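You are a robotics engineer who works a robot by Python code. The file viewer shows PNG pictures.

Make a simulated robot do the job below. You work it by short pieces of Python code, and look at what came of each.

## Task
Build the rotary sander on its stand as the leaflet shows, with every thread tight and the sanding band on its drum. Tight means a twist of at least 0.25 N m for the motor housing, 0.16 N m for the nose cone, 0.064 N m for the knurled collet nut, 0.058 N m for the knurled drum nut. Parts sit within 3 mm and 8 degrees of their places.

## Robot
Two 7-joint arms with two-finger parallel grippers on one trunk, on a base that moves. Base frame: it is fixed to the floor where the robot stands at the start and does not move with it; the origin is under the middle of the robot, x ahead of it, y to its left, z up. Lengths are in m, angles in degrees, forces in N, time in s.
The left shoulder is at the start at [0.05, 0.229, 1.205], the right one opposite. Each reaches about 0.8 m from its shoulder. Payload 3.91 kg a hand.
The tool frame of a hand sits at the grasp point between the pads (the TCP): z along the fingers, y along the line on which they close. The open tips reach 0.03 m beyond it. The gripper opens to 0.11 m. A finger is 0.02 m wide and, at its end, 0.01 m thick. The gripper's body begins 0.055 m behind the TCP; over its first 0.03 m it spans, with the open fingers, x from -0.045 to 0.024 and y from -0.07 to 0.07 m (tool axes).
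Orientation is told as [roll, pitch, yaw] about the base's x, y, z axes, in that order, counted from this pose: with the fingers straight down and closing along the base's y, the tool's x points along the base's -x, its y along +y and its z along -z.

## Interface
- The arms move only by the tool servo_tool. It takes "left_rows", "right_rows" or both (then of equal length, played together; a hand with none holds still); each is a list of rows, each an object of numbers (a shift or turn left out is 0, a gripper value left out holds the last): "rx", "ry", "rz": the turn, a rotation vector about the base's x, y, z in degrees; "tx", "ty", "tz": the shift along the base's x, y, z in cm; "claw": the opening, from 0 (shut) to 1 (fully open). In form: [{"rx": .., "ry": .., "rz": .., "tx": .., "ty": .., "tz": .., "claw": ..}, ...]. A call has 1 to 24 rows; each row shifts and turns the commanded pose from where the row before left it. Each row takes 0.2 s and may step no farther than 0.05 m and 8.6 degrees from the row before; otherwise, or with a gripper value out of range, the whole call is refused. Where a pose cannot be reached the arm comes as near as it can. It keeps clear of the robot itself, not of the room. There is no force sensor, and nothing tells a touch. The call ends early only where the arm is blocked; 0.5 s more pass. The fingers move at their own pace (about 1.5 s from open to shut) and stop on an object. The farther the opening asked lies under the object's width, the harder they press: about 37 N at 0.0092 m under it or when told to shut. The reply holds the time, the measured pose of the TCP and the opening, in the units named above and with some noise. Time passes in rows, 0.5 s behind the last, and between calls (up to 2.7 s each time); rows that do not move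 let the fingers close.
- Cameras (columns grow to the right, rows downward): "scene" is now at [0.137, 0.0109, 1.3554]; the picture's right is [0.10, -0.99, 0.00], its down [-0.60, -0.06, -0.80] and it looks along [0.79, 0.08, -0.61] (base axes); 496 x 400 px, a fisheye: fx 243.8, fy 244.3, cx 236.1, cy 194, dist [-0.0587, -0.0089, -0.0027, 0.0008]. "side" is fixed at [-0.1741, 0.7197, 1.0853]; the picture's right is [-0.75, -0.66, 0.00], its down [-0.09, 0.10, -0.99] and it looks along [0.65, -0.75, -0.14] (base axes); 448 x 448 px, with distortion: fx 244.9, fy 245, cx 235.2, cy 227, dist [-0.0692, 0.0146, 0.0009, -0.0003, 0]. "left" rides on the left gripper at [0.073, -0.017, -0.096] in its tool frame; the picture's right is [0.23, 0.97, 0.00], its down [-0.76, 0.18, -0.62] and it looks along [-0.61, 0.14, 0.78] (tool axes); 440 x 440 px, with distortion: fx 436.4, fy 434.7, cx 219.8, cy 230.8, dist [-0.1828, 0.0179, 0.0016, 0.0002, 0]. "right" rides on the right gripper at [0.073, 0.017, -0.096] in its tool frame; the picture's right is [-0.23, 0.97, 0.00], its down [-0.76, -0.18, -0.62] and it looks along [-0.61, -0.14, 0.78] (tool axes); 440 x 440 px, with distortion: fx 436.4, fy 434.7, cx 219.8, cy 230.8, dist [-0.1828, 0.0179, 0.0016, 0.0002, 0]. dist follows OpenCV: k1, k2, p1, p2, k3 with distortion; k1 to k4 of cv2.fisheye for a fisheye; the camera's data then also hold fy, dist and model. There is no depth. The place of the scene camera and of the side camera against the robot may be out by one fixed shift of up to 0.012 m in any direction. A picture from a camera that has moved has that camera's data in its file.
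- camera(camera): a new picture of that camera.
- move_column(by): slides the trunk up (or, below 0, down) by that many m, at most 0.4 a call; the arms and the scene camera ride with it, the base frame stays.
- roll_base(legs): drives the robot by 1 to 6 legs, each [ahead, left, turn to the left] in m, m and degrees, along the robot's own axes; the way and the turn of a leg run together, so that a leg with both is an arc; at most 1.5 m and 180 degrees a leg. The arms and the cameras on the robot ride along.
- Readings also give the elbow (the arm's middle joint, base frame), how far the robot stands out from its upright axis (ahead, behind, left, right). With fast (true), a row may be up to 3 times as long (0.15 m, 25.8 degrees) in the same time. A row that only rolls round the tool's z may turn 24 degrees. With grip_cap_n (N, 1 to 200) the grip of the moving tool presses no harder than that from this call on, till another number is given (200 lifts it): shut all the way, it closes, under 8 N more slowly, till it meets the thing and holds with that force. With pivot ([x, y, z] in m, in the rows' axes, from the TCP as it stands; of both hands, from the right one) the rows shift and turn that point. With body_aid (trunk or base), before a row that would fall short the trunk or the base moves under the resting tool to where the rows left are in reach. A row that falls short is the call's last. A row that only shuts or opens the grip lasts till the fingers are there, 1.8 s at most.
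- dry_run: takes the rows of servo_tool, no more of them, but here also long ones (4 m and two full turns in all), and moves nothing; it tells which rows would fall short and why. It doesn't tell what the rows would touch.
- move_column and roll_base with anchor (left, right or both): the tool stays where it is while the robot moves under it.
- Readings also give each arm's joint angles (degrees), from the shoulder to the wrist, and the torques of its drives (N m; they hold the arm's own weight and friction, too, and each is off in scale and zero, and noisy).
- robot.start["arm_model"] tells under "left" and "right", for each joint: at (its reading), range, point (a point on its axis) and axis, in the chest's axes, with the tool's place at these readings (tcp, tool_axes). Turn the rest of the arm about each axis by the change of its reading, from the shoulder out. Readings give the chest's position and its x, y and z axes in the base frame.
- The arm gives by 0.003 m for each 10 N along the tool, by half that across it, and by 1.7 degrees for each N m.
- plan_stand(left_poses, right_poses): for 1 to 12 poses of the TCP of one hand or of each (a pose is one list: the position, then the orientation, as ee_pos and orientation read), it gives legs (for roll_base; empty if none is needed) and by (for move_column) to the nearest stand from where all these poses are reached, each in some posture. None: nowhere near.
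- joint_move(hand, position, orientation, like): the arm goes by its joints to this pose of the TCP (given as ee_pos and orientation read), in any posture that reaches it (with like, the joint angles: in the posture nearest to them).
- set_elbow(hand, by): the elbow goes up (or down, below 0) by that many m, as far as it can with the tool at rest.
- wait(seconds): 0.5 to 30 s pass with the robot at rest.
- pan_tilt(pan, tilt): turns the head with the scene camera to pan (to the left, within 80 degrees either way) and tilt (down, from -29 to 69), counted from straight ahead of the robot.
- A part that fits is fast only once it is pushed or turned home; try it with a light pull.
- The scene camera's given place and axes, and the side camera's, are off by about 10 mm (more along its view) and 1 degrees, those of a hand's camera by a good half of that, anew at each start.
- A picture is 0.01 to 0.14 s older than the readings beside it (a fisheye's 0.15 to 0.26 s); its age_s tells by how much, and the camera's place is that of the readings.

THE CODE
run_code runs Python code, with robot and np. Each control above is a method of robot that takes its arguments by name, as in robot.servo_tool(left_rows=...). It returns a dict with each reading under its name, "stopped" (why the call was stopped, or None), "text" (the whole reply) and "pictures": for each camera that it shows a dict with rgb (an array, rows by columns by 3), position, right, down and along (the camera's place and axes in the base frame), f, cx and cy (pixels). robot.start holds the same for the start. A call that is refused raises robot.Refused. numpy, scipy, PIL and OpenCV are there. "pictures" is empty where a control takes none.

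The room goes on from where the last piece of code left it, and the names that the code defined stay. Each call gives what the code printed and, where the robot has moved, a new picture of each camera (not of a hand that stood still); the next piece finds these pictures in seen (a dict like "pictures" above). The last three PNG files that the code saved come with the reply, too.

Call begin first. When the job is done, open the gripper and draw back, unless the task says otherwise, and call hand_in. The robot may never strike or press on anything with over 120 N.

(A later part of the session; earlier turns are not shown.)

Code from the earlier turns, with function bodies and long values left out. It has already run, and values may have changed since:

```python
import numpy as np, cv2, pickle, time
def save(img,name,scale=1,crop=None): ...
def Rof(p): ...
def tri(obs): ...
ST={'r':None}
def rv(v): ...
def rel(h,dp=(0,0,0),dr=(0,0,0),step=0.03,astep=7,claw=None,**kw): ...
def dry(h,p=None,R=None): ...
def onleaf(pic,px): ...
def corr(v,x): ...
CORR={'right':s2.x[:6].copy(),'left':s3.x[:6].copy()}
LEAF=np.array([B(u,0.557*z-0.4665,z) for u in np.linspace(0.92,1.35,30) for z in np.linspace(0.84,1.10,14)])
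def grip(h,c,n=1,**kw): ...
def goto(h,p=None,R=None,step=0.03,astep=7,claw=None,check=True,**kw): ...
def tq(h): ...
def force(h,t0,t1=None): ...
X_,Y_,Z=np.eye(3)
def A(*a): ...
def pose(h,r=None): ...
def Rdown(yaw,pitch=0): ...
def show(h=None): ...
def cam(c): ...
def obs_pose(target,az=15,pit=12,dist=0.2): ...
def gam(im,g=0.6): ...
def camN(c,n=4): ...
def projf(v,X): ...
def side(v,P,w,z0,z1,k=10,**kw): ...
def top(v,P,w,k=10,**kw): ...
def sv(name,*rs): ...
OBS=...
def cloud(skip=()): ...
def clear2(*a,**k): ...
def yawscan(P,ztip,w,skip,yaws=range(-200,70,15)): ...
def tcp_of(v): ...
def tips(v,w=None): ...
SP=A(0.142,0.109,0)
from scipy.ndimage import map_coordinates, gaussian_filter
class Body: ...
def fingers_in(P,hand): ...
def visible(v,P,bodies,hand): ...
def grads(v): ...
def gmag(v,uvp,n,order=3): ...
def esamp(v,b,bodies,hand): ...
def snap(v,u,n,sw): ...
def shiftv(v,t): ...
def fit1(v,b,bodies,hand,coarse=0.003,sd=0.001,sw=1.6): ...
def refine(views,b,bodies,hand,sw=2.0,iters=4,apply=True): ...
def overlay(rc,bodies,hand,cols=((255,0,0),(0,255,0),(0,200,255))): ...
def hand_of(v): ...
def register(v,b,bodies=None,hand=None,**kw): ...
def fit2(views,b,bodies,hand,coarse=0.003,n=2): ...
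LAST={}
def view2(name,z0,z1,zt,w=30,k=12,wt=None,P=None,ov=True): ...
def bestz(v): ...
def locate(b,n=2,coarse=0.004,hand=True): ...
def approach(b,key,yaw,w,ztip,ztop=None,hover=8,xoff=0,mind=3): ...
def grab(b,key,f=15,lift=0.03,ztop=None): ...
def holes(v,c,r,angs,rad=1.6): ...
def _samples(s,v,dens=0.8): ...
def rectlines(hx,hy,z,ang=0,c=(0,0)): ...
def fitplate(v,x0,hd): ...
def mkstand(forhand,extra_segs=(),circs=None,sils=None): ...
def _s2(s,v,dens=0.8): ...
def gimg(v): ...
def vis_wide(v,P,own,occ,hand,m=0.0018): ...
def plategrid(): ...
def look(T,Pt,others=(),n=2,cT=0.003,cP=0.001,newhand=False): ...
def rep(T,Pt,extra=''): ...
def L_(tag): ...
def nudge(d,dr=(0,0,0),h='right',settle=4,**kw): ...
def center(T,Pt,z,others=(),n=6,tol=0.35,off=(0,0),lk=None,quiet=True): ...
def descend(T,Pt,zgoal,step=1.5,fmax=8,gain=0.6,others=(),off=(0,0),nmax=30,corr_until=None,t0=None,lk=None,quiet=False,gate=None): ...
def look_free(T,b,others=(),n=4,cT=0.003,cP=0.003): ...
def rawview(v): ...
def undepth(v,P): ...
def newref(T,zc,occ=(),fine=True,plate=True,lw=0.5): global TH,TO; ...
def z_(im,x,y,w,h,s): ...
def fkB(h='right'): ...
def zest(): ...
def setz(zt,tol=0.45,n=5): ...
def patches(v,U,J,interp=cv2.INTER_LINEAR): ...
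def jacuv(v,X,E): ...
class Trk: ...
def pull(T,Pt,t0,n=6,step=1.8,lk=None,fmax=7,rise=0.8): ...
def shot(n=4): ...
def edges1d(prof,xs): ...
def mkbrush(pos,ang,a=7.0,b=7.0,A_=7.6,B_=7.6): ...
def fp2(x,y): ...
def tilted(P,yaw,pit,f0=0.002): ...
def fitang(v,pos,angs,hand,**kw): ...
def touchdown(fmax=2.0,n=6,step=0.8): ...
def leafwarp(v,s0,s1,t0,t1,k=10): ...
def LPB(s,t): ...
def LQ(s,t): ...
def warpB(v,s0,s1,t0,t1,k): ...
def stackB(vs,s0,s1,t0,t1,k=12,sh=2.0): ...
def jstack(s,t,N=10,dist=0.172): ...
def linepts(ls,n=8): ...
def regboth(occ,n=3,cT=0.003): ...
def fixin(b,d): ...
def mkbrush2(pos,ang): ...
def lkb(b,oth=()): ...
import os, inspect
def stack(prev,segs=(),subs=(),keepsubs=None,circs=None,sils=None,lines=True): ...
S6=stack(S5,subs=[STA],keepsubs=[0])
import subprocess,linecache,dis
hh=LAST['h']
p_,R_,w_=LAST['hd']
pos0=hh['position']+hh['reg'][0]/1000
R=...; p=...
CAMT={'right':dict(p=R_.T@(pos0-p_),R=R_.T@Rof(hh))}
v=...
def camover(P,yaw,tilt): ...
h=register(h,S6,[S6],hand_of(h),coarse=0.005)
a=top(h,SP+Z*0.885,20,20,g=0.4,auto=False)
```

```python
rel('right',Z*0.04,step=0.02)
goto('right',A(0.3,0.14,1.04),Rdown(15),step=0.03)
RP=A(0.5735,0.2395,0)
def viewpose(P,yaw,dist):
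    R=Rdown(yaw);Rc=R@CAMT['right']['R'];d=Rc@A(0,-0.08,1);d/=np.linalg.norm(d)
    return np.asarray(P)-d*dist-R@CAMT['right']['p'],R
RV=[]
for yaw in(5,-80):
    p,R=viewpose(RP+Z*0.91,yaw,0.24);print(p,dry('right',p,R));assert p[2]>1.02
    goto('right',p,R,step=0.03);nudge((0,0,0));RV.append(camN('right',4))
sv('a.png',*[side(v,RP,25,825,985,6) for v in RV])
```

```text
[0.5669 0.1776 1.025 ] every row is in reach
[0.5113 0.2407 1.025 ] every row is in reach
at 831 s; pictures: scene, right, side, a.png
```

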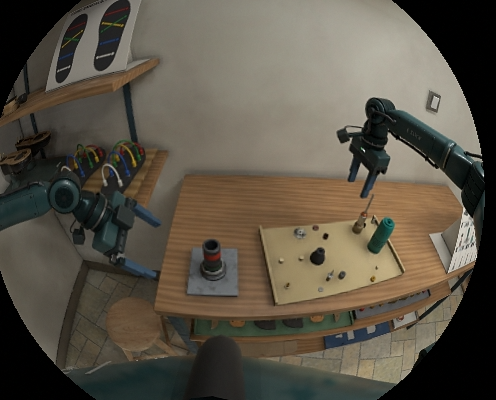

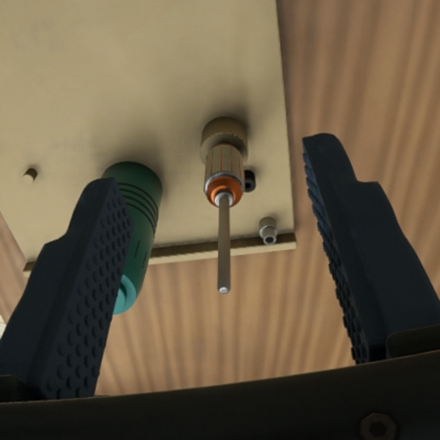

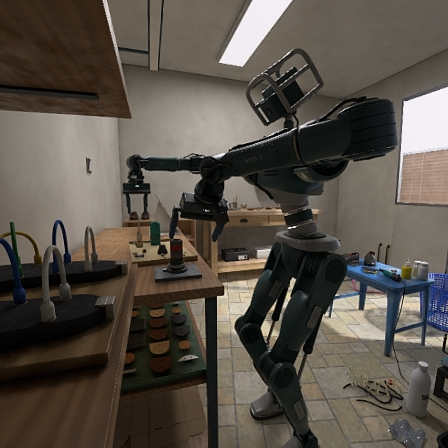

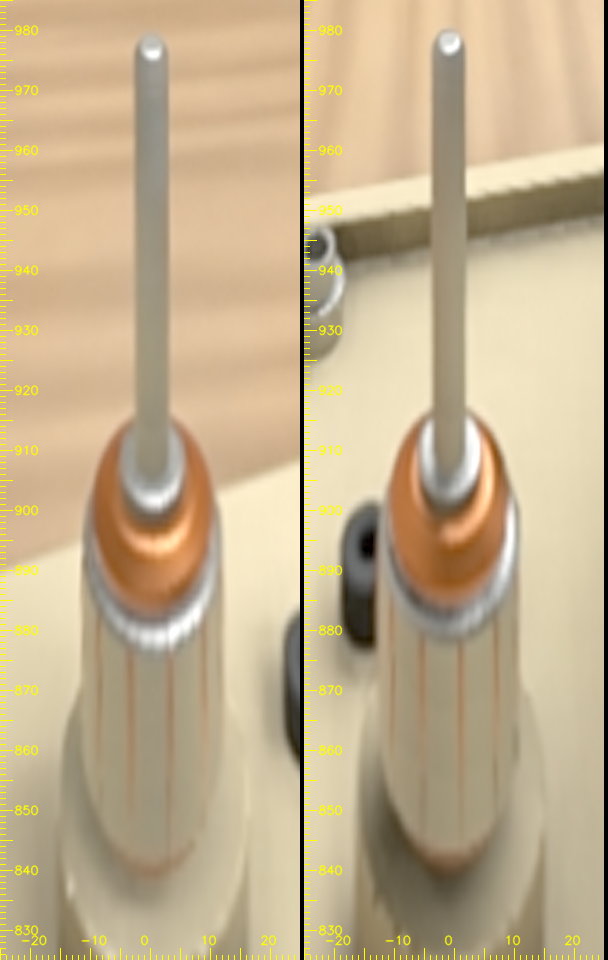

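```python
ROT=Body('rotor',[(0,2.75,-69,0),(0,5.3,-75,-69),(0,9.8,-82,-75),(0,11.6,-118,-82)],[(11.5,-82),(5.3,-69)],[(2.75,-55,-4),(11.6,-112,-86)],pos=(0.5735,0.2395,0.9775))
fit2(RV,ROT,[ROT],None,coarse=0.002);print(ROT.pos,ROT.res,ROT.q)
refine(RV,ROT,[ROT],None)
tp=tri([(v,projf(v,side(v,RP,25,825,985,6).p2X(x,y))) for v,(x,y) in zip(RV,[(151,47),(450-304,42)])]);print(tp)
sv('a.png',*[overlay(side(v,ROT.pos,25,825,985,6),[ROT],None) for v in RV])
yawscan(ROT.pos,0.922,0.03,['rotor'])
```

```text
[0.5741 0.2401 0.9772] 0.47 [0.53, 0.5]
rotor circs [[11.65, -80.86], [5.34, -68.73]] sils [[2.7, -55.0, -4.0], [11.82, -112.0, -86.0]] q [np.float64(0.54), np.float64(0.47), np.float64(0.44), np.float64(0.53)]
(array([0.5739, 0.2399, 0.9771]), [[-0.5, 0.8], [-0.5, -0.8]])
[(-200, 33.1, 'housing'), (-185, 38.5, 'housing'), (-170, 44.6, 'housing'), (-155, 49.0, 'housing'), (-140, 46.0, 'housing'), (-125, 39.7, 'housing'), (-110, 34.6, 'housing'), (-95, 29.2, 'housing'), (-80, 27.1, 'housing'), (-65, 28.5, 'housing'), (-50, 27.6, 'housing'), (-35, 28.0, 'housing'), (-20, 33.1, 'housing'), (-5, 38.5, 'housing'), (10, 44.6, 'housing'), (25, 49.0, 'housing'), (40, 46.0, 'housing'), (55, 39.7, 'housing')]
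at 831 s; pictures: a.png
```

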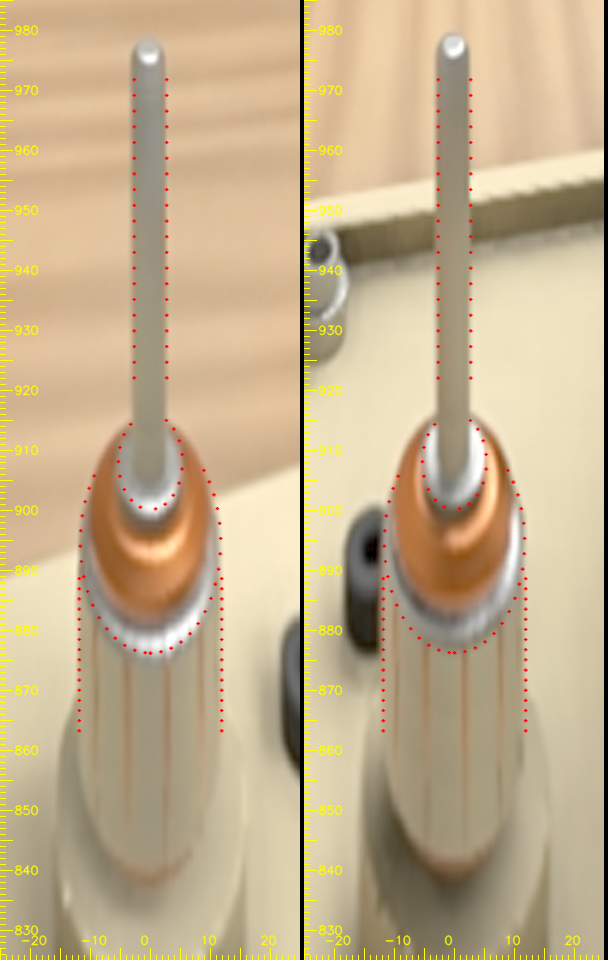

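```python
OBS['rotor']=[(ROT.pos[0],ROT.pos[1],r,z) for _,_,r,z in OBS['rotor']]
h=approach(ROT,'rotor',5,30,922,hover=12)
show('right')
sv('a.png',overlay(side(h,ROT.pos,25,860,985,6),[ROT],hand_of(h)))
```

```text
hover [ -0.8   0.1 -41.3] 0.4
low [ 0.9  1.2 -3.5] 0.38
low [-0.2  0.3 -0.1] 0.43
right [572.8 241.2 951.3] [0.  0.  4.5] w 0.0295 q [  83   45  -90   57  -91   83 -173] el [ 0.61 -0.06  1.18]
at 838 s; pictures: scene, right, side, a.png
```

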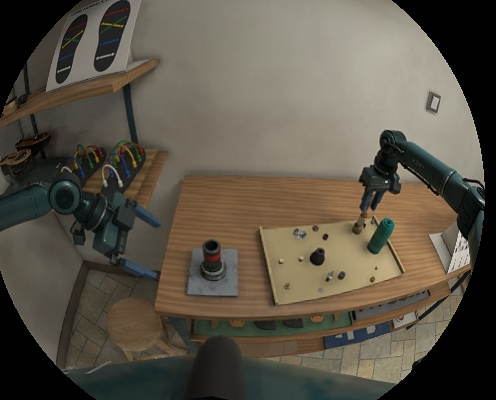

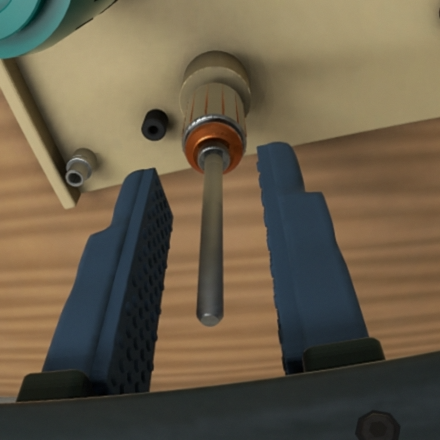

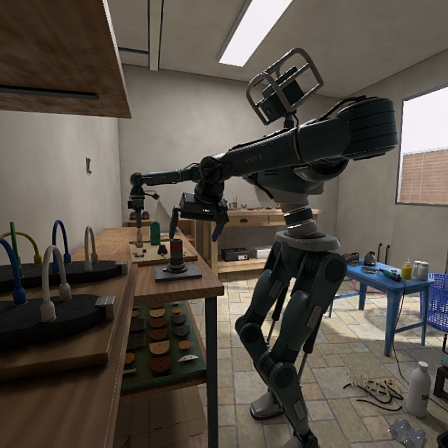

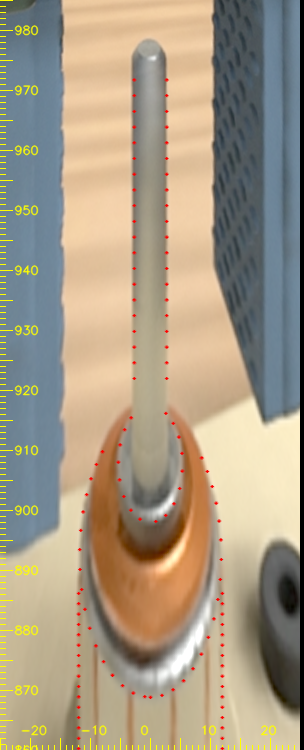

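```python
grip('right',9/110,grip_cap_n=30);grip('right',0.0);print(ST['r']['right_gripper_width'])
h=locate(ROT,coarse=0.0015);ROT.inhand=Rof(h).T@(ROT.pos-h['position']);p,R=tcp_of(h);print('in tool',np.round(R.T@(ROT.pos-p)*1000,2),ROT.q)
t0=tq('right')
for i in range(4):
    nudge(Z*0.004,settle=1);print(np.round(force('right',t0)[:3],1),np.round(pose('right')[0]*1000,1))
rel('right',Z*0.03,step=0.006)
h2=camN('right',3);ROT.pos=h2['position']+Rof(h2)@ROT.inhand
sv('a.png',overlay(side(h2,ROT.pos,25,860,1030,6),[ROT],hand_of(h2)));show('right')
```

```text
0.0058
in tool [ -1.21   0.04 -25.21] 0.41
[0.2 0.1 1.5] [573.8 239.5 955.4]
[ 0.6 -1.   2. ] [573.5 241.3 958.5]
[ 0.3 -0.2  1.1] [572.4 240.2 964.3]
[ 0.2 -0.8  1.5] [573.1 240.3 967.8]
right [573.9 241.2 997.2] [0.  0.  4.5] w 0.0058 q [  88   46  -90   58  -91   88 -172] el [ 0.62 -0.06  1.2 ]
at 843 s; pictures: scene, right, side, a.png
```

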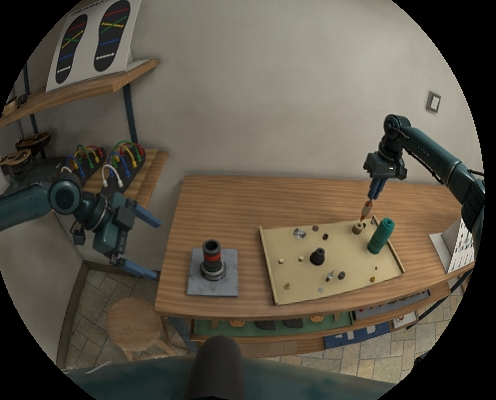

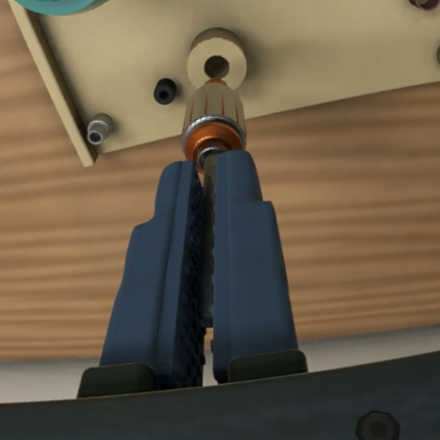

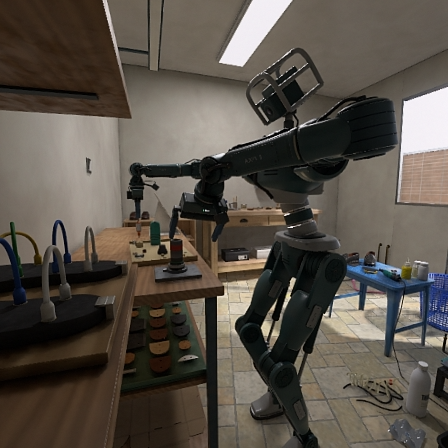

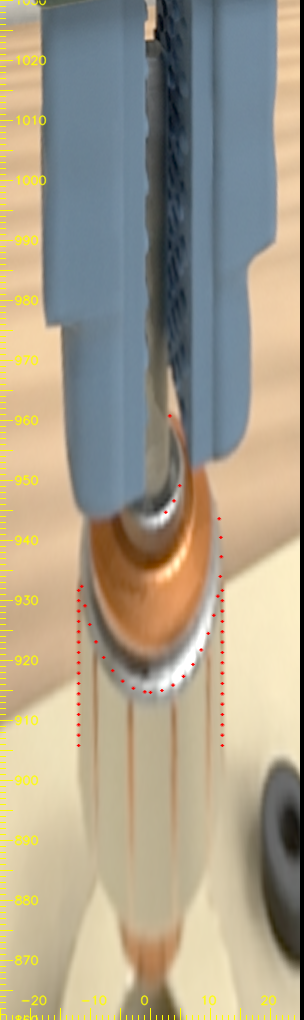

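```python
OBS['rotor']=[OBS['rotor'][0]]
goto('right',A(0.573,0.240,1.075),Rdown(5),step=0.015)
goto('right',A(0.36,0.17,1.078),Rdown(20),step=0.02)
goto('right',A(SP[0],SP[1],1.075),Rdown(50),step=0.02);nudge((0,0,0))
show('right')
o,h=regboth([ROT],n=4,cT=0.004);print(h['reg'],o['reg'],ROT.pos)
LAST['bodies']=[S6,ROT]
view2('a.png',920,1015,ROT.pos[2]*1000-81,w=25,k=10,wt=25)
```

```text
right [ 140.9  108.9 1075.2] [ 0.1  0.  49.7] w 0.0058 q [  94    7  -84   84  -87   96 -153] el [0.43 0.02 1.23]
(array([-0.08,  0.37,  0.03]), 854, np.float64(0.82)) (array([ 0.34, -0.25,  0.17]), 820, np.float64(0.93)) [0.1424 0.1075 1.0988]
at 850 s; pictures: scene, right, side, a.png
```

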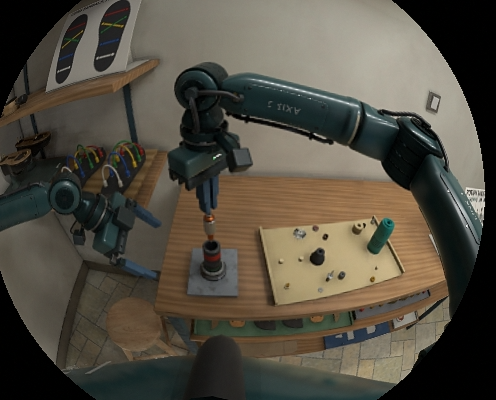

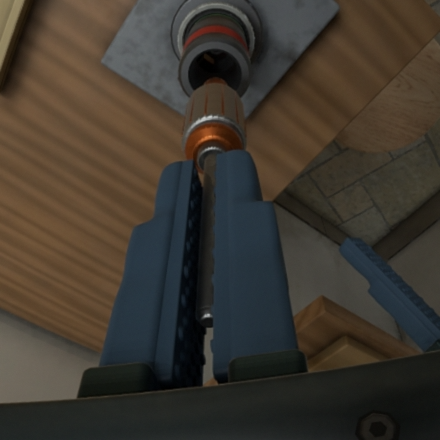

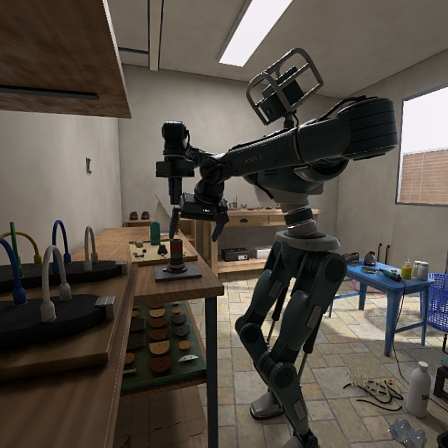

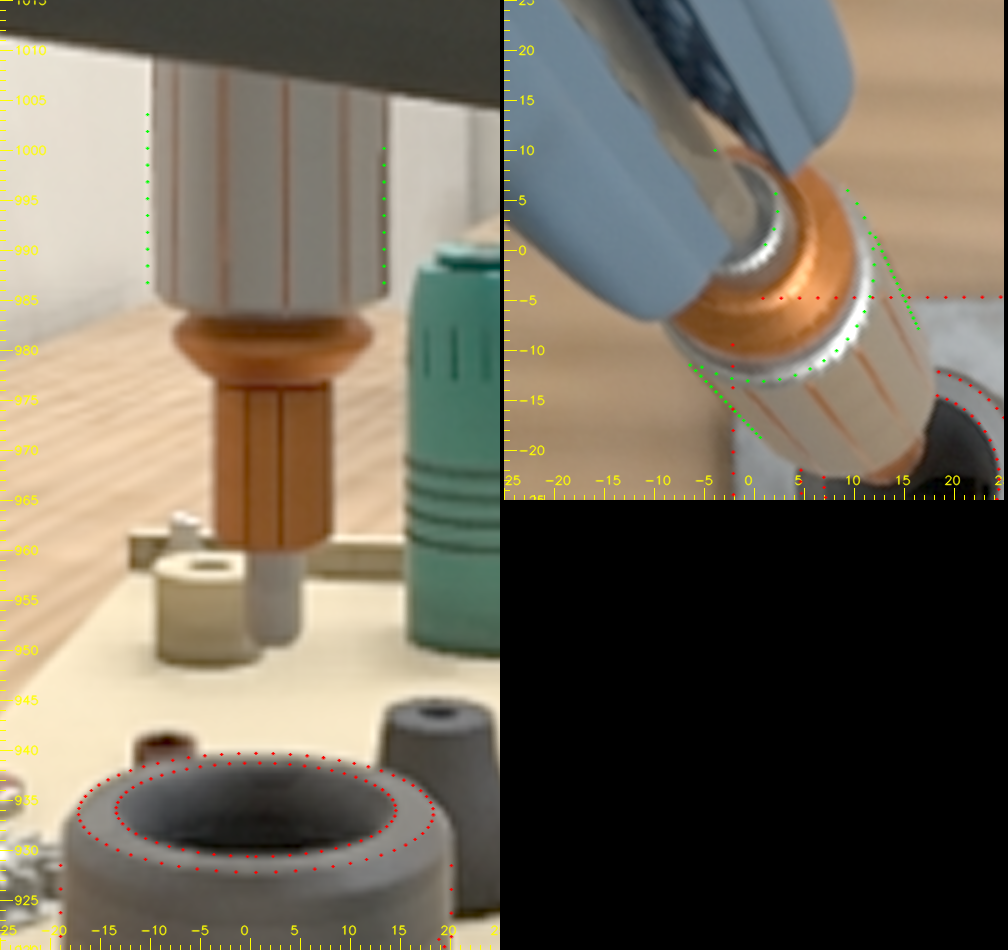

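```python
def lat(v,P,z0,z1,r,rng=3,sides=(-1,1)):
    """sideways offset (mm) of a cylinder of radius r between z0,z1 (mm) from the axis at P, as seen in view v"""
    rc=side(v,P,r+rng+3,z0,z1,10,grid=0);im=255*(np.clip(rc.raw,0,255)/255)**0.6
    g=np.sqrt((gaussian_filter(im,(2,1.5,0),order=(0,1,0))**2).sum(2)).mean(0)
    a=rc.ar[0]+np.arange(len(g))/10;best=[]
    for s in sides:
        x=np.arange(-rng,rng,0.02);best.append(np.interp(x+s*r,a,g))
    sc=np.prod(best,0);c=x[sc.argmax()];e=[]
    for s in sides:
        xx=np.arange(-0.8,0.8,0.02);e.append(c+xx[np.interp(c+xx+s*r,a,g).argmax()])
    return round(float(np.mean(e)),2),round(float(r+(e[-1]-e[0])/2),2)
def latdir(v,P):
    d=np.asarray(P)[:2]-v['position'][:2];d/=np.linalg.norm(d);return np.array([d[1],-d[0]])
o,h=LAST['o'],LAST['h']
print(latdir(o,SP),latdir(h,SP))
for z0,z1,r in[(952,958,2.8),(962,975,5.9),(987,995,11.8),(995,1003,11.8)]: print('o',z0,z1,lat(o,SP,z0,z1,r))
for z0,z1,r in[(953,962,5.9),(987,997,11.8),(997,1012,11.8)]: print('h',z0,z1,lat(h,SP,z0,z1,r))
sv('a.png',side(h,SP,25,925,1105,6))
```

```text
[ 0.2636 -0.9646] [0.8273 0.5617]
o 952 958 (2.3, 2.9)
o 962 975 (2.25, 5.95)
o 987 995 (2.05, 11.75)
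o 995 1003 (1.95, 11.85)
h 953 962 (2.9, 6.2)
h 987 997 (-0.5, 12.0)
h 997 1012 (-1.65, 11.35)
at 850 s; pictures: a.png
```

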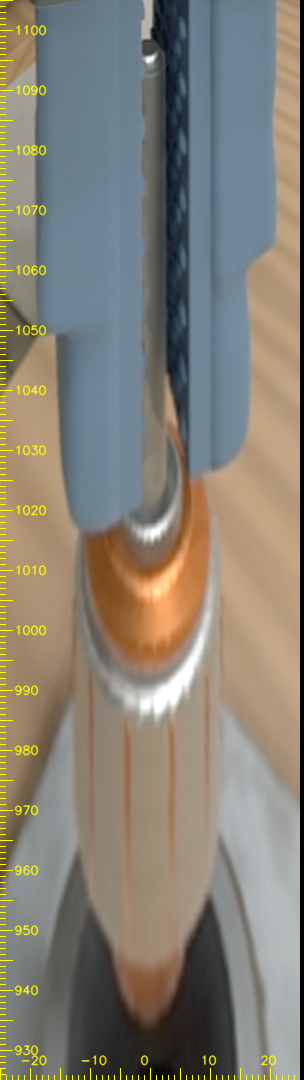

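```python
nudge((0,0,0),A(0.8273,0.5617,0)*0.47)
ROT.segs=[(0,2.8,-69,0),(0,5.3,-75,-69),(0,9.8,-82,-75),(0,11.8,-114,-81.5),(0,6,-122,-114,10),(0,5.95,-138.5,-122),(0,2.85,-148.5,-138.5)]
ROT.circs=np.array([(11.65,-80.9),(5.34,-68.7),(5.95,-138.5),(2.8,-148.5)]);ROT.sils=np.array([(2.8,-67,-50),(11.8,-112,-84),(5.95,-137,-123),(2.85,-147,-140)])
look(S6,ROT,n=4,cT=0.002,cP=0.002);rep(S6,ROT)
o,h=LAST['o'],LAST['h'];zt=ROT.pos[2]*1000
for z0,z1,r in[(-147,-141,2.8),(-137,-124,5.9),(-112,-104,11.8),(-104,-96,11.8)]: print('o',z0,z1,lat(o,SP,zt+z0,zt+z1,r))
refine([h,o],ROT,LAST['bodies'],LAST['hd'])
look(S6,ROT,n=4,cT=0.002,cP=0.001,newhand=True);rep(S6,ROT)
view2('a.png',920,1015,ROT.pos[2]*1000-81,w=25,k=10,wt=25)
```

```text
d=(-0.53,-0.78) z=1099.60 res=0.15 q=[0.32, 0.65] reg=0.83,0.95 sl=(0.1,0.5,0.7) 
o -147 -141 (0.4, 2.9)
o -137 -124 (0.55, 6.05)
o -112 -104 (0.35, 11.95)
o -104 -96 (0.4, 11.9)
rotor circs [[11.72, -81.32], [5.3, -68.57], [6.14, -138.51], [3.39, -148.25]] sils [[3.21, -67.0, -50.0], [11.84, -112.0, -84.0], [5.97, -137.0, -123.0], [2.82, -147.0, -140.0]] q [np.float64(0.43), np.float64(0.7), np.float64(0.49), np.float64(0.28), np.float64(0.55), np.float64(0.48), np.float64(0.91), np.float64(0.58)]
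d=(-0.54,-0.72) z=1099.60 res=0.09 q=[0.35, 0.67] reg=0.83,0.95 sl=(0.1,0.5,0.8)
at 851 s; pictures: scene, side, a.png
```

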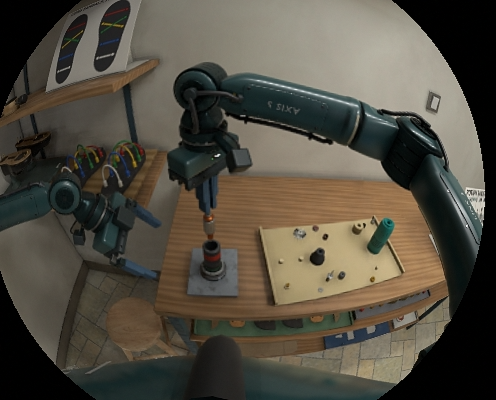

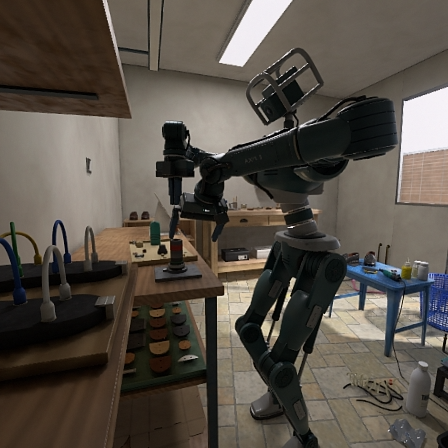

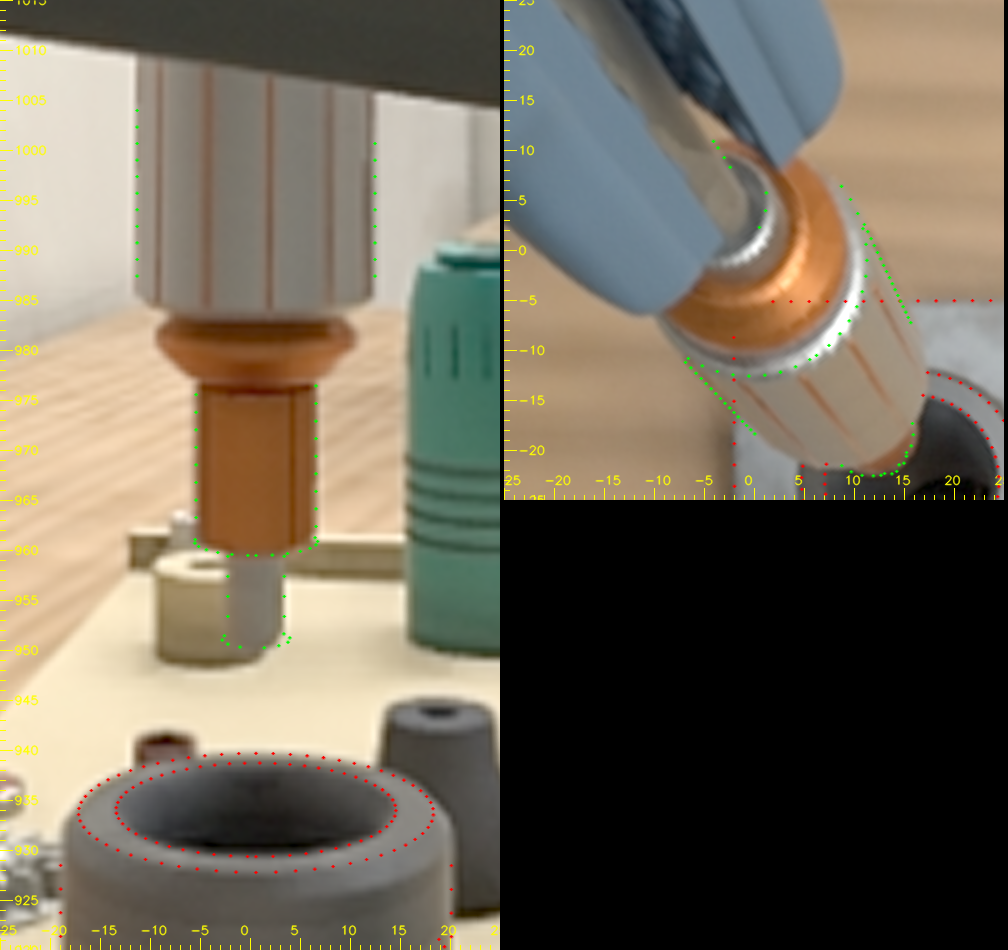

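```python
ROT.circs[3]=(2.8,-148.5);ROT.sils[0]=(2.8,-67,-50)
descend(S6,ROT,1032,step=5,fmax=5,gate=(1030,1060,1.0))
view2('a.png',920,1015,ROT.pos[2]*1000-81,w=25,k=8,wt=25)
```

```text
d=(-0.62,-0.66) z=1094.35 res=0.14 q=[0.3, 0.7] reg=0.83,0.93 sl=(0.1,-0.0,0.1) F=[-0. -0. -0.] lag=0.0
d=(+0.55,-0.35) z=1089.67 res=0.11 q=[0.29, 0.72] reg=0.83,0.92 sl=(0.2,-0.0,0.2) F=[ 0.7 -0.1 -0.4] lag=0.3
d=(+0.87,-0.16) z=1084.71 res=0.25 q=[0.39, 0.55] reg=0.84,0.92 sl=(0.6,0.1,0.4) F=[-0.4  0.3 -0.1] lag=0.3
d=(+0.13,-0.69) z=1079.54 res=0.09 q=[0.37, 0.52] reg=0.88,0.91 sl=(0.4,-0.1,-0.0) F=[-0.4 -0.2 -0. ] lag=0.1
d=(-0.37,-0.57) z=1074.77 res=0.04 q=[0.32, 0.62] reg=0.88,0.92 sl=(0.4,0.1,-0.5) F=[-0.1  0.6 -0.2] lag=0.3
d=(-0.82,+0.71) z=1070.30 res=0.06 q=[0.32, 0.52] reg=0.88,0.91 sl=(0.3,-0.1,-0.3) F=[-0.1  0.2 -0.4] lag=0.8
d=(+0.77,-0.25) z=1064.39 res=0.04 q=[0.39, 0.44] reg=0.84,0.91 sl=(0.1,-0.0,-0.4) F=[ 0.4  0.7 -0.1] lag=0.0
d=(-0.21,-1.11) z=1059.67 res=0.02 q=[0.39, 0.42] reg=0.85,0.91 sl=(0.1,0.2,-0.8) F=[-0.4  1.1 -0.3] lag=0.3
d=(-0.18,-0.00) z=1059.01 res=0.06 q=[0.38, 0.43] reg=0.85,0.89 sl=(0.0,0.3,-0.9) F=[ 1.2  0.1 -0.3] lag=0.0
d=(-0.21,+0.09) z=1054.19 res=0.03 q=[0.41, 0.44] reg=0.83,0.88 sl=(0.1,0.2,-0.9) F=[-0.   0.1  1.5] lag=0.2
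d=(+0.29,-0.07) z=1049.83 res=0.5 q=[0.38, 0.48] reg=0.81,0.89 sl=(0.7,-0.0,-1.1) F=[ 0.4  0.8 -0.5] lag=0.8
d=(-0.05,+0.38) z=1045.31 res=0.0 q=[0.41, 0.52] reg=0.79,0.85 sl=(0.1,0.1,-1.0) F=[ 0.9  0.6 -0.3] lag=1.2
d=(-0.11,+0.39) z=1041.12 res=0.04 q=[0.42, 0.56] reg=0.78,0.85 sl=(0.4,-0.0,-0.9) F=[-0.2  0.8  0. ] lag=1.9
d=(-0.10,+0.33) z=1035.40 res=0.01 q=[0.41, 0.48] reg=0.74,0.88 sl=(0.4,0.1,-0.8) F=[ 1.5  0.3 -0.1] lag=1.0
d=(-0.11,+0.40) z=1031.79 res=0.06 q=[0.34, 0.46] reg=0.73,0.88 sl=(0.1,-0.0,-0.6) F=[ 0.3  0.8 -0.2] lag=0.7
goal
at 870 s; pictures: scene, right, side, a.png
```

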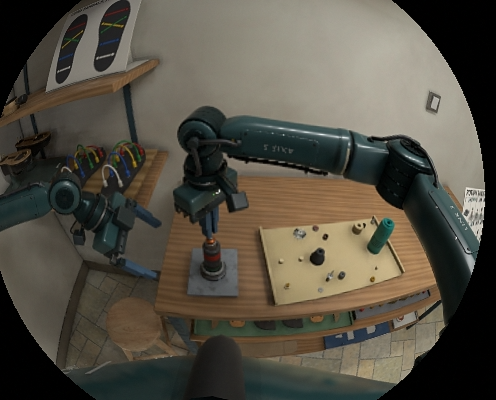

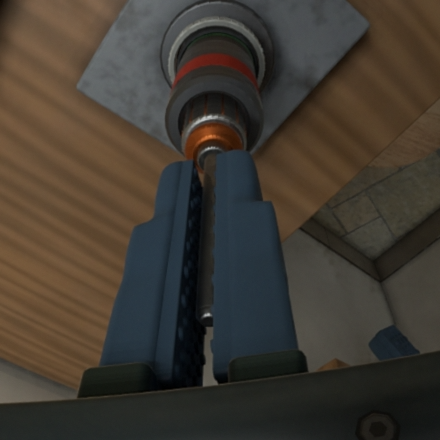

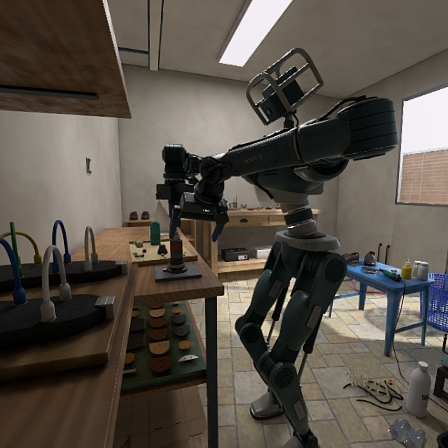

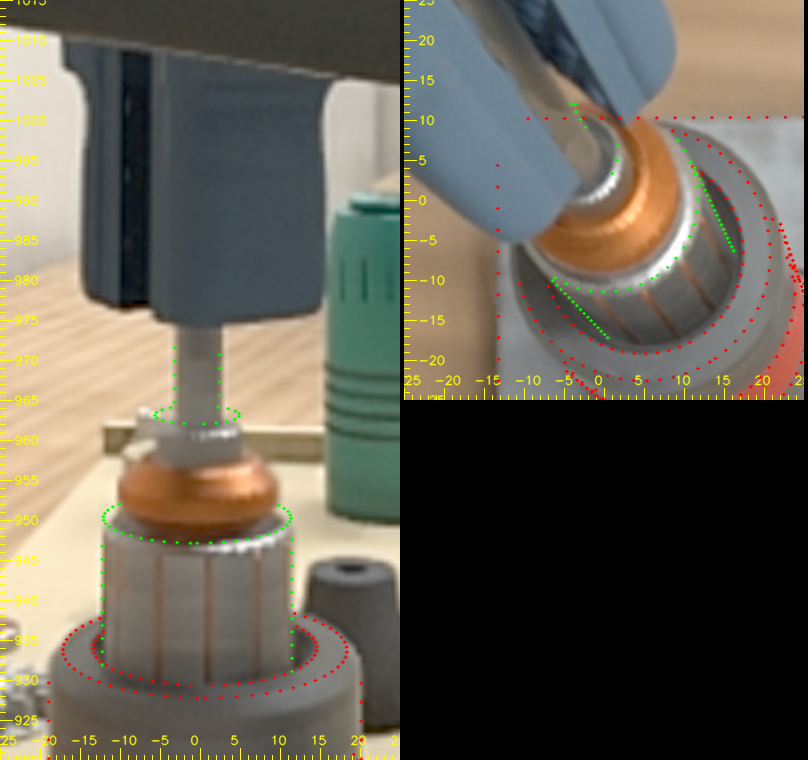

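```python
descend(S6,ROT,1006,step=1.8,fmax=6,gate=(1016,1031,0.6),t0=LAST['t0'],nmax=36)
view2('a.png',920,990,ROT.pos[2]*1000-81,w=25,k=10,wt=25)
```

```text
d=(+0.00,+0.41) z=1030.16 res=0.02 q=[0.34, 0.46] reg=0.72,0.88 sl=(0.2,-0.1,-0.9) F=[0.5 1.2 0.1] lag=0.2
d=(-0.02,-0.04) z=1027.70 res=0.02 q=[0.3, 0.4] reg=0.71,0.87 sl=(0.1,0.1,-0.9) F=[ 0.9  0.9 -0.6] lag=0.0
d=(-0.06,-0.95) z=1026.31 res=0.11 q=[0.38, 0.38] reg=0.7,0.88 sl=(0.2,-0.1,-0.9) F=[-0.   1.9 -0.1] lag=0.4
d=(+0.01,+0.39) z=1026.26 res=0.04 q=[0.28, 0.43] reg=0.7,0.88 sl=(0.3,-0.1,-0.7) F=[ 0.7  1.1 -0.2] lag=0.3
d=(+0.11,-0.44) z=1024.25 res=0.1 q=[0.3, 0.35] reg=0.69,0.88 sl=(0.1,-0.1,-0.7) F=[-0.4  1.6  0. ] lag=0.1
d=(+0.64,+0.24) z=1022.35 res=0.32 q=[0.4, 0.36] reg=0.69,0.9 sl=(0.5,-0.4,-0.9) F=[ 1.4  1.1 -0.1] lag=0.0
d=(-0.65,+0.24) z=1022.35 res=0.03 q=[0.32, 0.34] reg=0.67,0.84 sl=(0.2,-0.0,-0.6) F=[-0.4  1.6 -0.8] lag=0.0
d=(-0.51,-0.52) z=1021.94 res=0.05 q=[0.35, 0.36] reg=0.67,0.84 sl=(0.3,-0.2,-0.3) F=[ 0.5  1.6 -0. ] lag=0.0
d=(+0.87,+0.21) z=1022.14 res=0.38 q=[0.4, 0.35] reg=0.66,0.88 sl=(0.5,-0.4,-0.5) F=[0.4 1.5 0.1] lag=0.2
d=(-0.50,+0.40) z=1022.86 res=0.08 q=[0.3, 0.37] reg=0.66,0.87 sl=(0.1,-0.2,-0.5) F=[ 1.4  0.9 -0.1] lag=0.9
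d=(-0.08,-0.64) z=1022.98 res=0.38 q=[0.41, 0.4] reg=0.67,0.82 sl=(0.5,-0.1,-1.0) F=[ 0.5  1.1 -0.1] lag=0.9
d=(-0.09,-0.69) z=1022.89 res=0.36 q=[0.41, 0.37] reg=0.67,0.82 sl=(0.5,-0.1,-1.0) F=[ 1.1  1.1 -0.1] lag=0.7
d=(+0.89,-0.72) z=1023.48 res=0.37 q=[0.42, 0.38] reg=0.66,0.86 sl=(0.7,-0.2,-0.7) F=[0.7 1.5 0.1] lag=1.3
d=(-0.31,+0.54) z=1023.08 res=0.04 q=[0.37, 0.36] reg=0.65,0.85 sl=(0.2,-0.2,-0.3) F=[ 0.2  0.8 -0.2] lag=0.7
d=(-0.05,-0.60) z=1023.23 res=0.42 q=[0.44, 0.37] reg=0.64,0.8 sl=(0.7,-0.1,-0.6) F=[ 0.5  1.4 -0. ] lag=0.8
d=(-0.10,-0.62) z=1023.16 res=0.45 q=[0.43, 0.36] reg=0.65,0.8 sl=(0.6,-0.1,-0.7) F=[ 0.8  1.5 -0.3] lag=0.7
d=(+0.15,+0.42) z=1022.47 res=0.36 q=[0.41, 0.36] reg=0.65,0.8 sl=(0.3,-0.3,-1.0) F=[0.5 1.3 0. ] lag=0.0
d=(+0.11,+0.69) z=1021.06 res=0.12 q=[0.32, 0.37] reg=0.64,0.81 sl=(0.1,-0.0,-0.3) F=[ 1.1  1.2 -0.2] lag=0.4
d=(+0.08,+0.70) z=1021.13 res=0.13 q=[0.32, 0.36] reg=0.64,0.81 sl=(0.2,0.0,-0.4) F=[ 0.6  1.3 -0.2] lag=0.4
d=(+0.09,+0.69) z=1021.15 res=0.12 q=[0.33, 0.38] reg=0.64,0.84 sl=(0.2,-0.0,-0.3) F=[ 0.5  1.3 -0.2] lag=0.4
d=(+0.14,-0.09) z=1020.61 res=0.07 q=[0.32, 0.38] reg=0.64,0.81 sl=(0.1,-0.2,-0.6) F=[ 0.4  1.7 -0.1] lag=0.0
d=(-0.23,+0.06) z=1018.90 res=0.03 q=[0.31, 0.39] reg=0.64,0.84 sl=(0.1,-0.2,-0.4) F=[ 1.1  1.6 -0.4] lag=0.1
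d=(-0.46,+0.07) z=1016.73 res=0.02 q=[0.33, 0.37] reg=0.62,0.81 sl=(0.3,-0.0,-0.4) F=[ 0.4  1.9 -0.4] lag=0.0
d=(-0.07,-0.70) z=1015.92 res=0.23 q=[0.3, 0.3] reg=0.62,0.81 sl=(-0.2,-0.9,0.1) F=[0.8 1.6 1.1] lag=1.0
d=(-0.46,-0.32) z=1014.42 res=0.07 q=[0.34, 0.53] reg=0.62,0.81 sl=(-0.5,-0.4,-1.4) F=[0.4 1.6 3.6] lag=1.2
d=(+0.64,+0.11) z=1015.80 res=0.01 q=[0.31, 0.28] reg=0.62,0.81 sl=(0.2,-0.3,0.1) F=[0.5 0.2 6.8] lag=4.2
contact
at 899 s; pictures: scene, right, side, a.png
```

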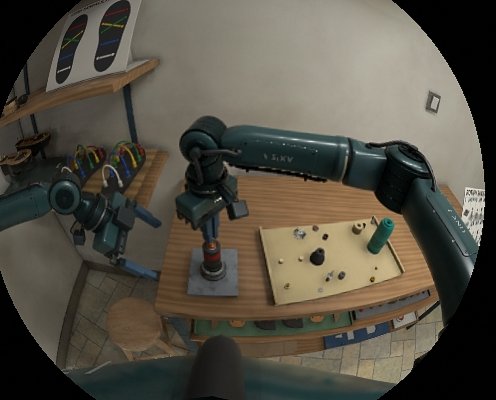

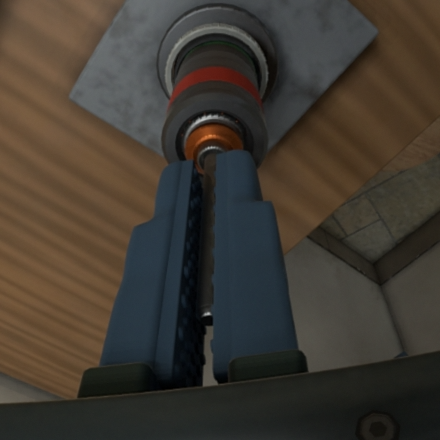

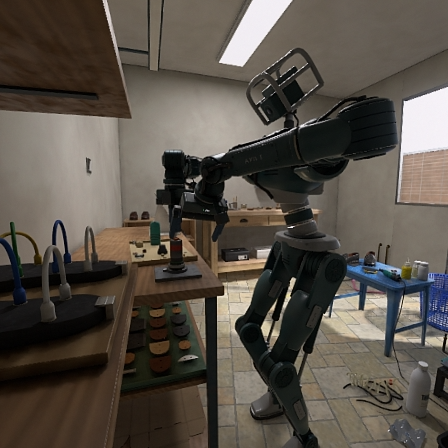

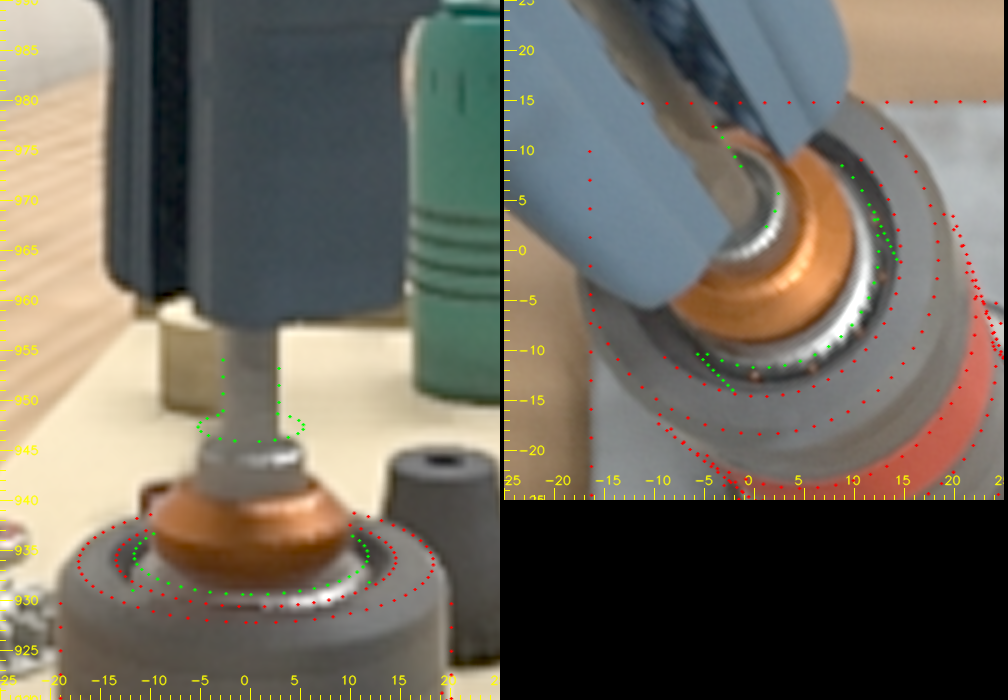

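```python
L=pickle.load(open('leaf.pkl','rb'));print(type(L), len(L))
if isinstance(L,dict): print([(k,type(v)) for k,v in L.items()])
else: print([ (type(x), x['position'] if isinstance(x,dict) else None) for x in L])
print(os.listdir('pics')[:5],len(os.listdir('pics')))
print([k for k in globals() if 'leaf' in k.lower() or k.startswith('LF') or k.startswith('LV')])
```

```text
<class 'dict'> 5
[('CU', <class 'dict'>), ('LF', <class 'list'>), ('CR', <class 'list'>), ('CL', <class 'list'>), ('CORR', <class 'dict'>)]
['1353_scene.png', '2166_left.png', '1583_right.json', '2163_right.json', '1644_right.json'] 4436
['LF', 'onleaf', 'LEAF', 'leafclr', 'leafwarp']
at 899 s; pictures: none, as the robot has not moved
```

```python
print(L['CU'].keys(), [type(v) for v in L['CU'].values()][:3], len(L['LF']), LEAF if not isinstance(LEAF,dict) else LEAF.keys())
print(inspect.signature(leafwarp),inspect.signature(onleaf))
ims=[]
for k,v in L['CU'].items():
    v=v[0] if isinstance(v,(list,tuple)) else v
    im=cv2.resize(np.asarray(v['rgb']).astype(np.uint8),(220,220)).copy();cv2.putText(im,str(k),(5,20),0,0.6,(255,0,0),2);ims.append(im)
while len(ims)%6: ims.append(ims[0]*0)
save(np.vstack([np.hstack(ims[i:i+6]) for i in range(0,len(ims),6)]),'a.png')
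```

```text
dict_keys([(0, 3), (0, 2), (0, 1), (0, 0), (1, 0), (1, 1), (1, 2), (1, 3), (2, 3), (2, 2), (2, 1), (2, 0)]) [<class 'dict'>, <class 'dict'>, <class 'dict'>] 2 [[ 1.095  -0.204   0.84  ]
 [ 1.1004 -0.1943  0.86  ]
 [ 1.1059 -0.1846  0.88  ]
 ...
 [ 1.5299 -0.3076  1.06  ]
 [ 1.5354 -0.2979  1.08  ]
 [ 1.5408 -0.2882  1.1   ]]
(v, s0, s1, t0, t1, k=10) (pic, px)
at 899 s; pictures: a.png
```

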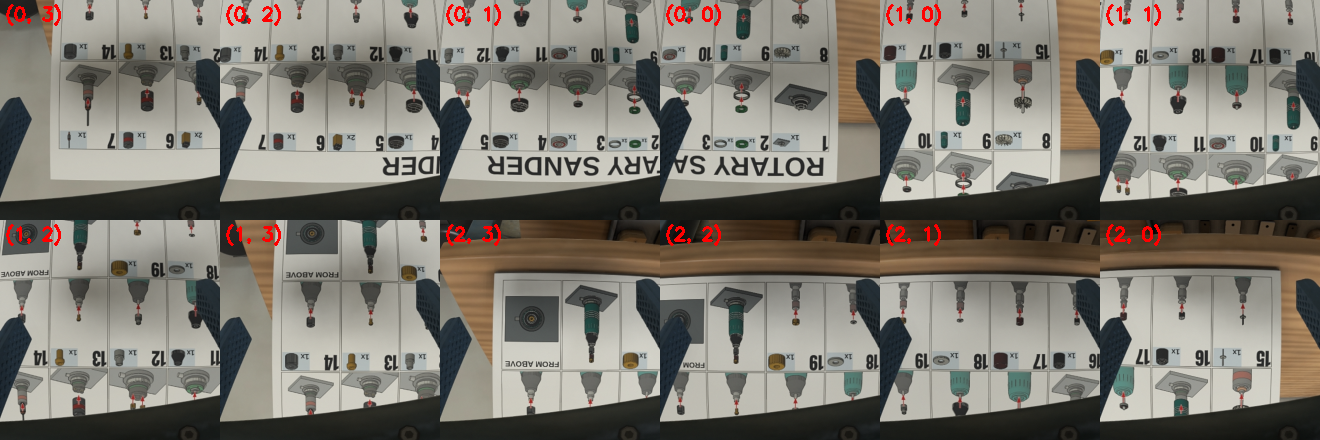

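```python
def cu(k,box,s=4):
    im=np.asarray(L['CU'][k]['rgb']).astype(np.uint8);x0,y0,x1,y1=box
    return cv2.resize(gam(im[y0:y1,x0:x1][::-1,::-1]*1.25,0.8),None,fx=s,fy=s,interpolation=cv2.INTER_CUBIC)
sv('a.png',cu((1,0),(220,110,350,310),4),cu((1,0),(100,110,220,310),4))
sv('b.png',cu((1,1),(220,110,350,310),4),cu((1,1),(100,110,220,310),4),cu((1,2),(220,110,340,310),4))
```

```text
at 899 s; pictures: a.png, b.png
```

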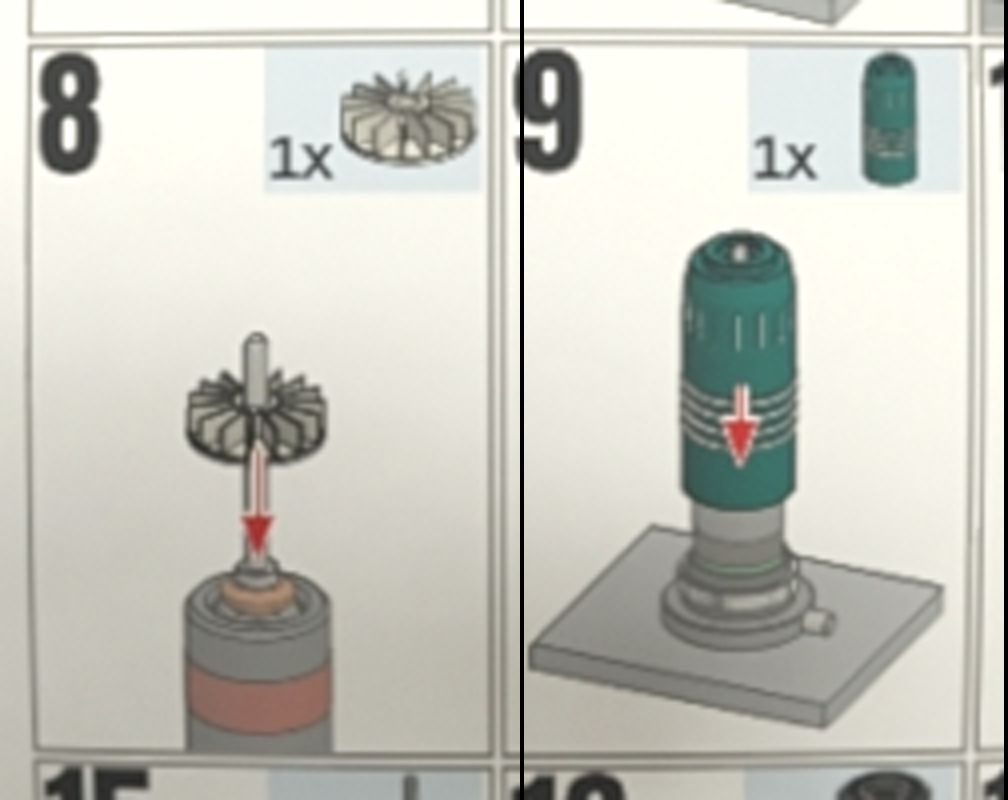

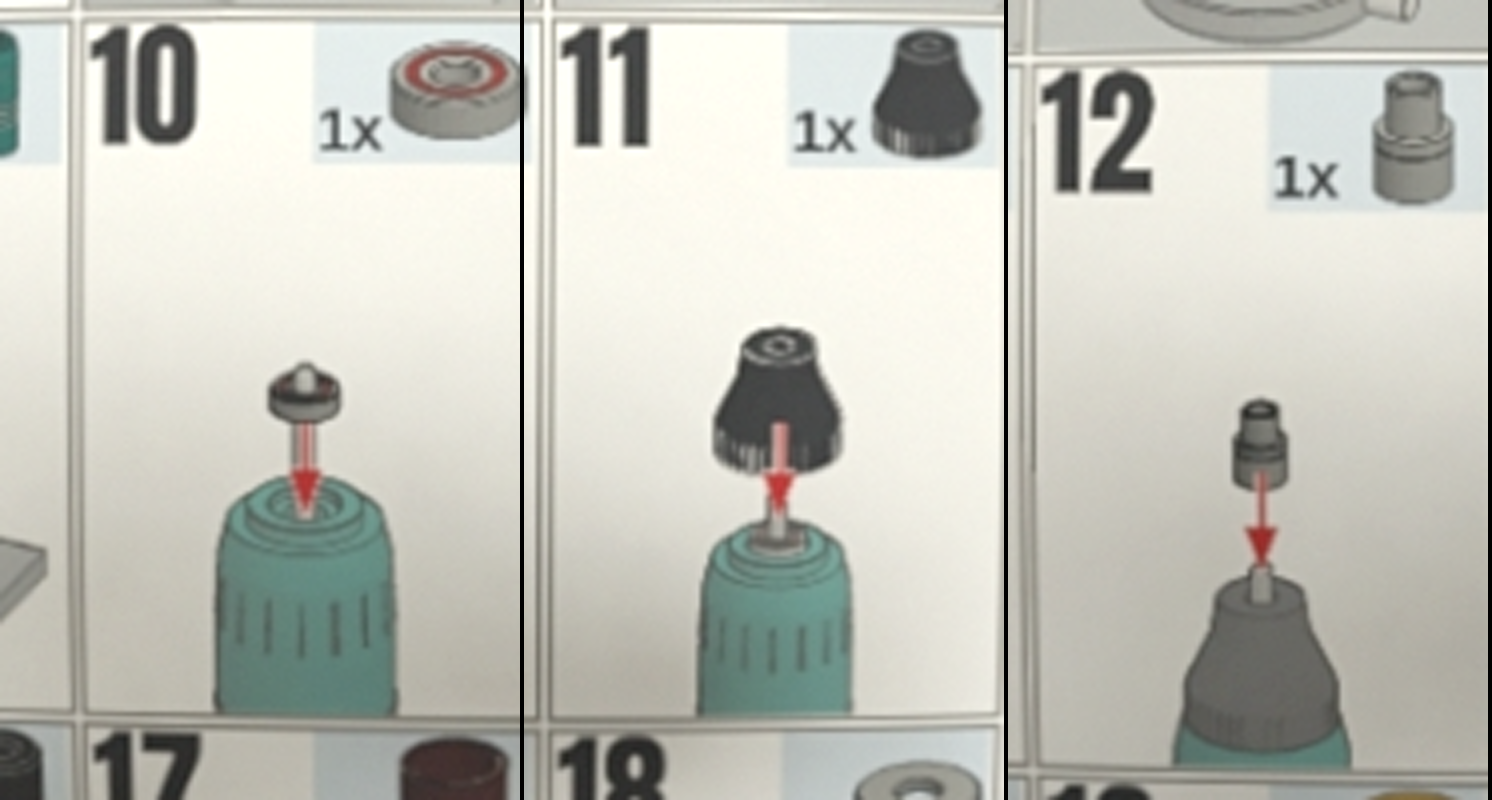

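```python
nudge(Z*0.003);print(force('right',LAST['t0'])[:3])
grip('right',30/110)
o,h=regboth([],n=3)
rel('right',Z*0.03,step=0.008);nudge((0,0,0))
ROT.inhand=None
p,R=obs_pose(SP+Z*0.985,pit=15,dist=0.25);goto('left',p,R,step=0.015);nudge((0,0,0),h='left')
o=camN('left',4);h=camN('right',4)
h=shiftv(h,(h['tcp'][0]-tcp_of(h)[0])/2+LAST['hb'])
h=register(h,S6,[S6,ROT],hand_of(h),coarse=0.004);o=register(o,S6,[S6,ROT],hand_of(h),coarse=0.005);print(h['reg'],o['reg'])
LAST.update(o=o,h=h,hd=hand_of(h),bodies=[S6],oraw=o['position']+o['reg'][0]/1000,opos=o['position'].copy())
sv('a.png',overlay(side(o,SP,30,860,1040,5),[S6],LAST['hd']),overlay(side(h,SP,30,860,1040,5),[S6],LAST['hd']))
show()
```

```text
[ 0.5913 -1.3366 -1.5012]
(array([-1.16,  0.24,  0.17]), 0.3, 0.35) (array([ 0.01,  0.38, -0.14]), 0.32, 0.42)
left [  16.5   67.6 1014.8] [  9.8 -35.1 -91. ] w 0.1093 q [ 84  67 -91 122  98 -52 -38] el [-0.33 -0.15  1.19]
right [ 140.8  110.  1019.2] [-0.2 -0.2 50.2] w 0.0306 q [  89    7  -88   85  -92   91 -153] el [0.43 0.02 1.2 ]
at 906 s; pictures: scene, right, left, side, a.png
```

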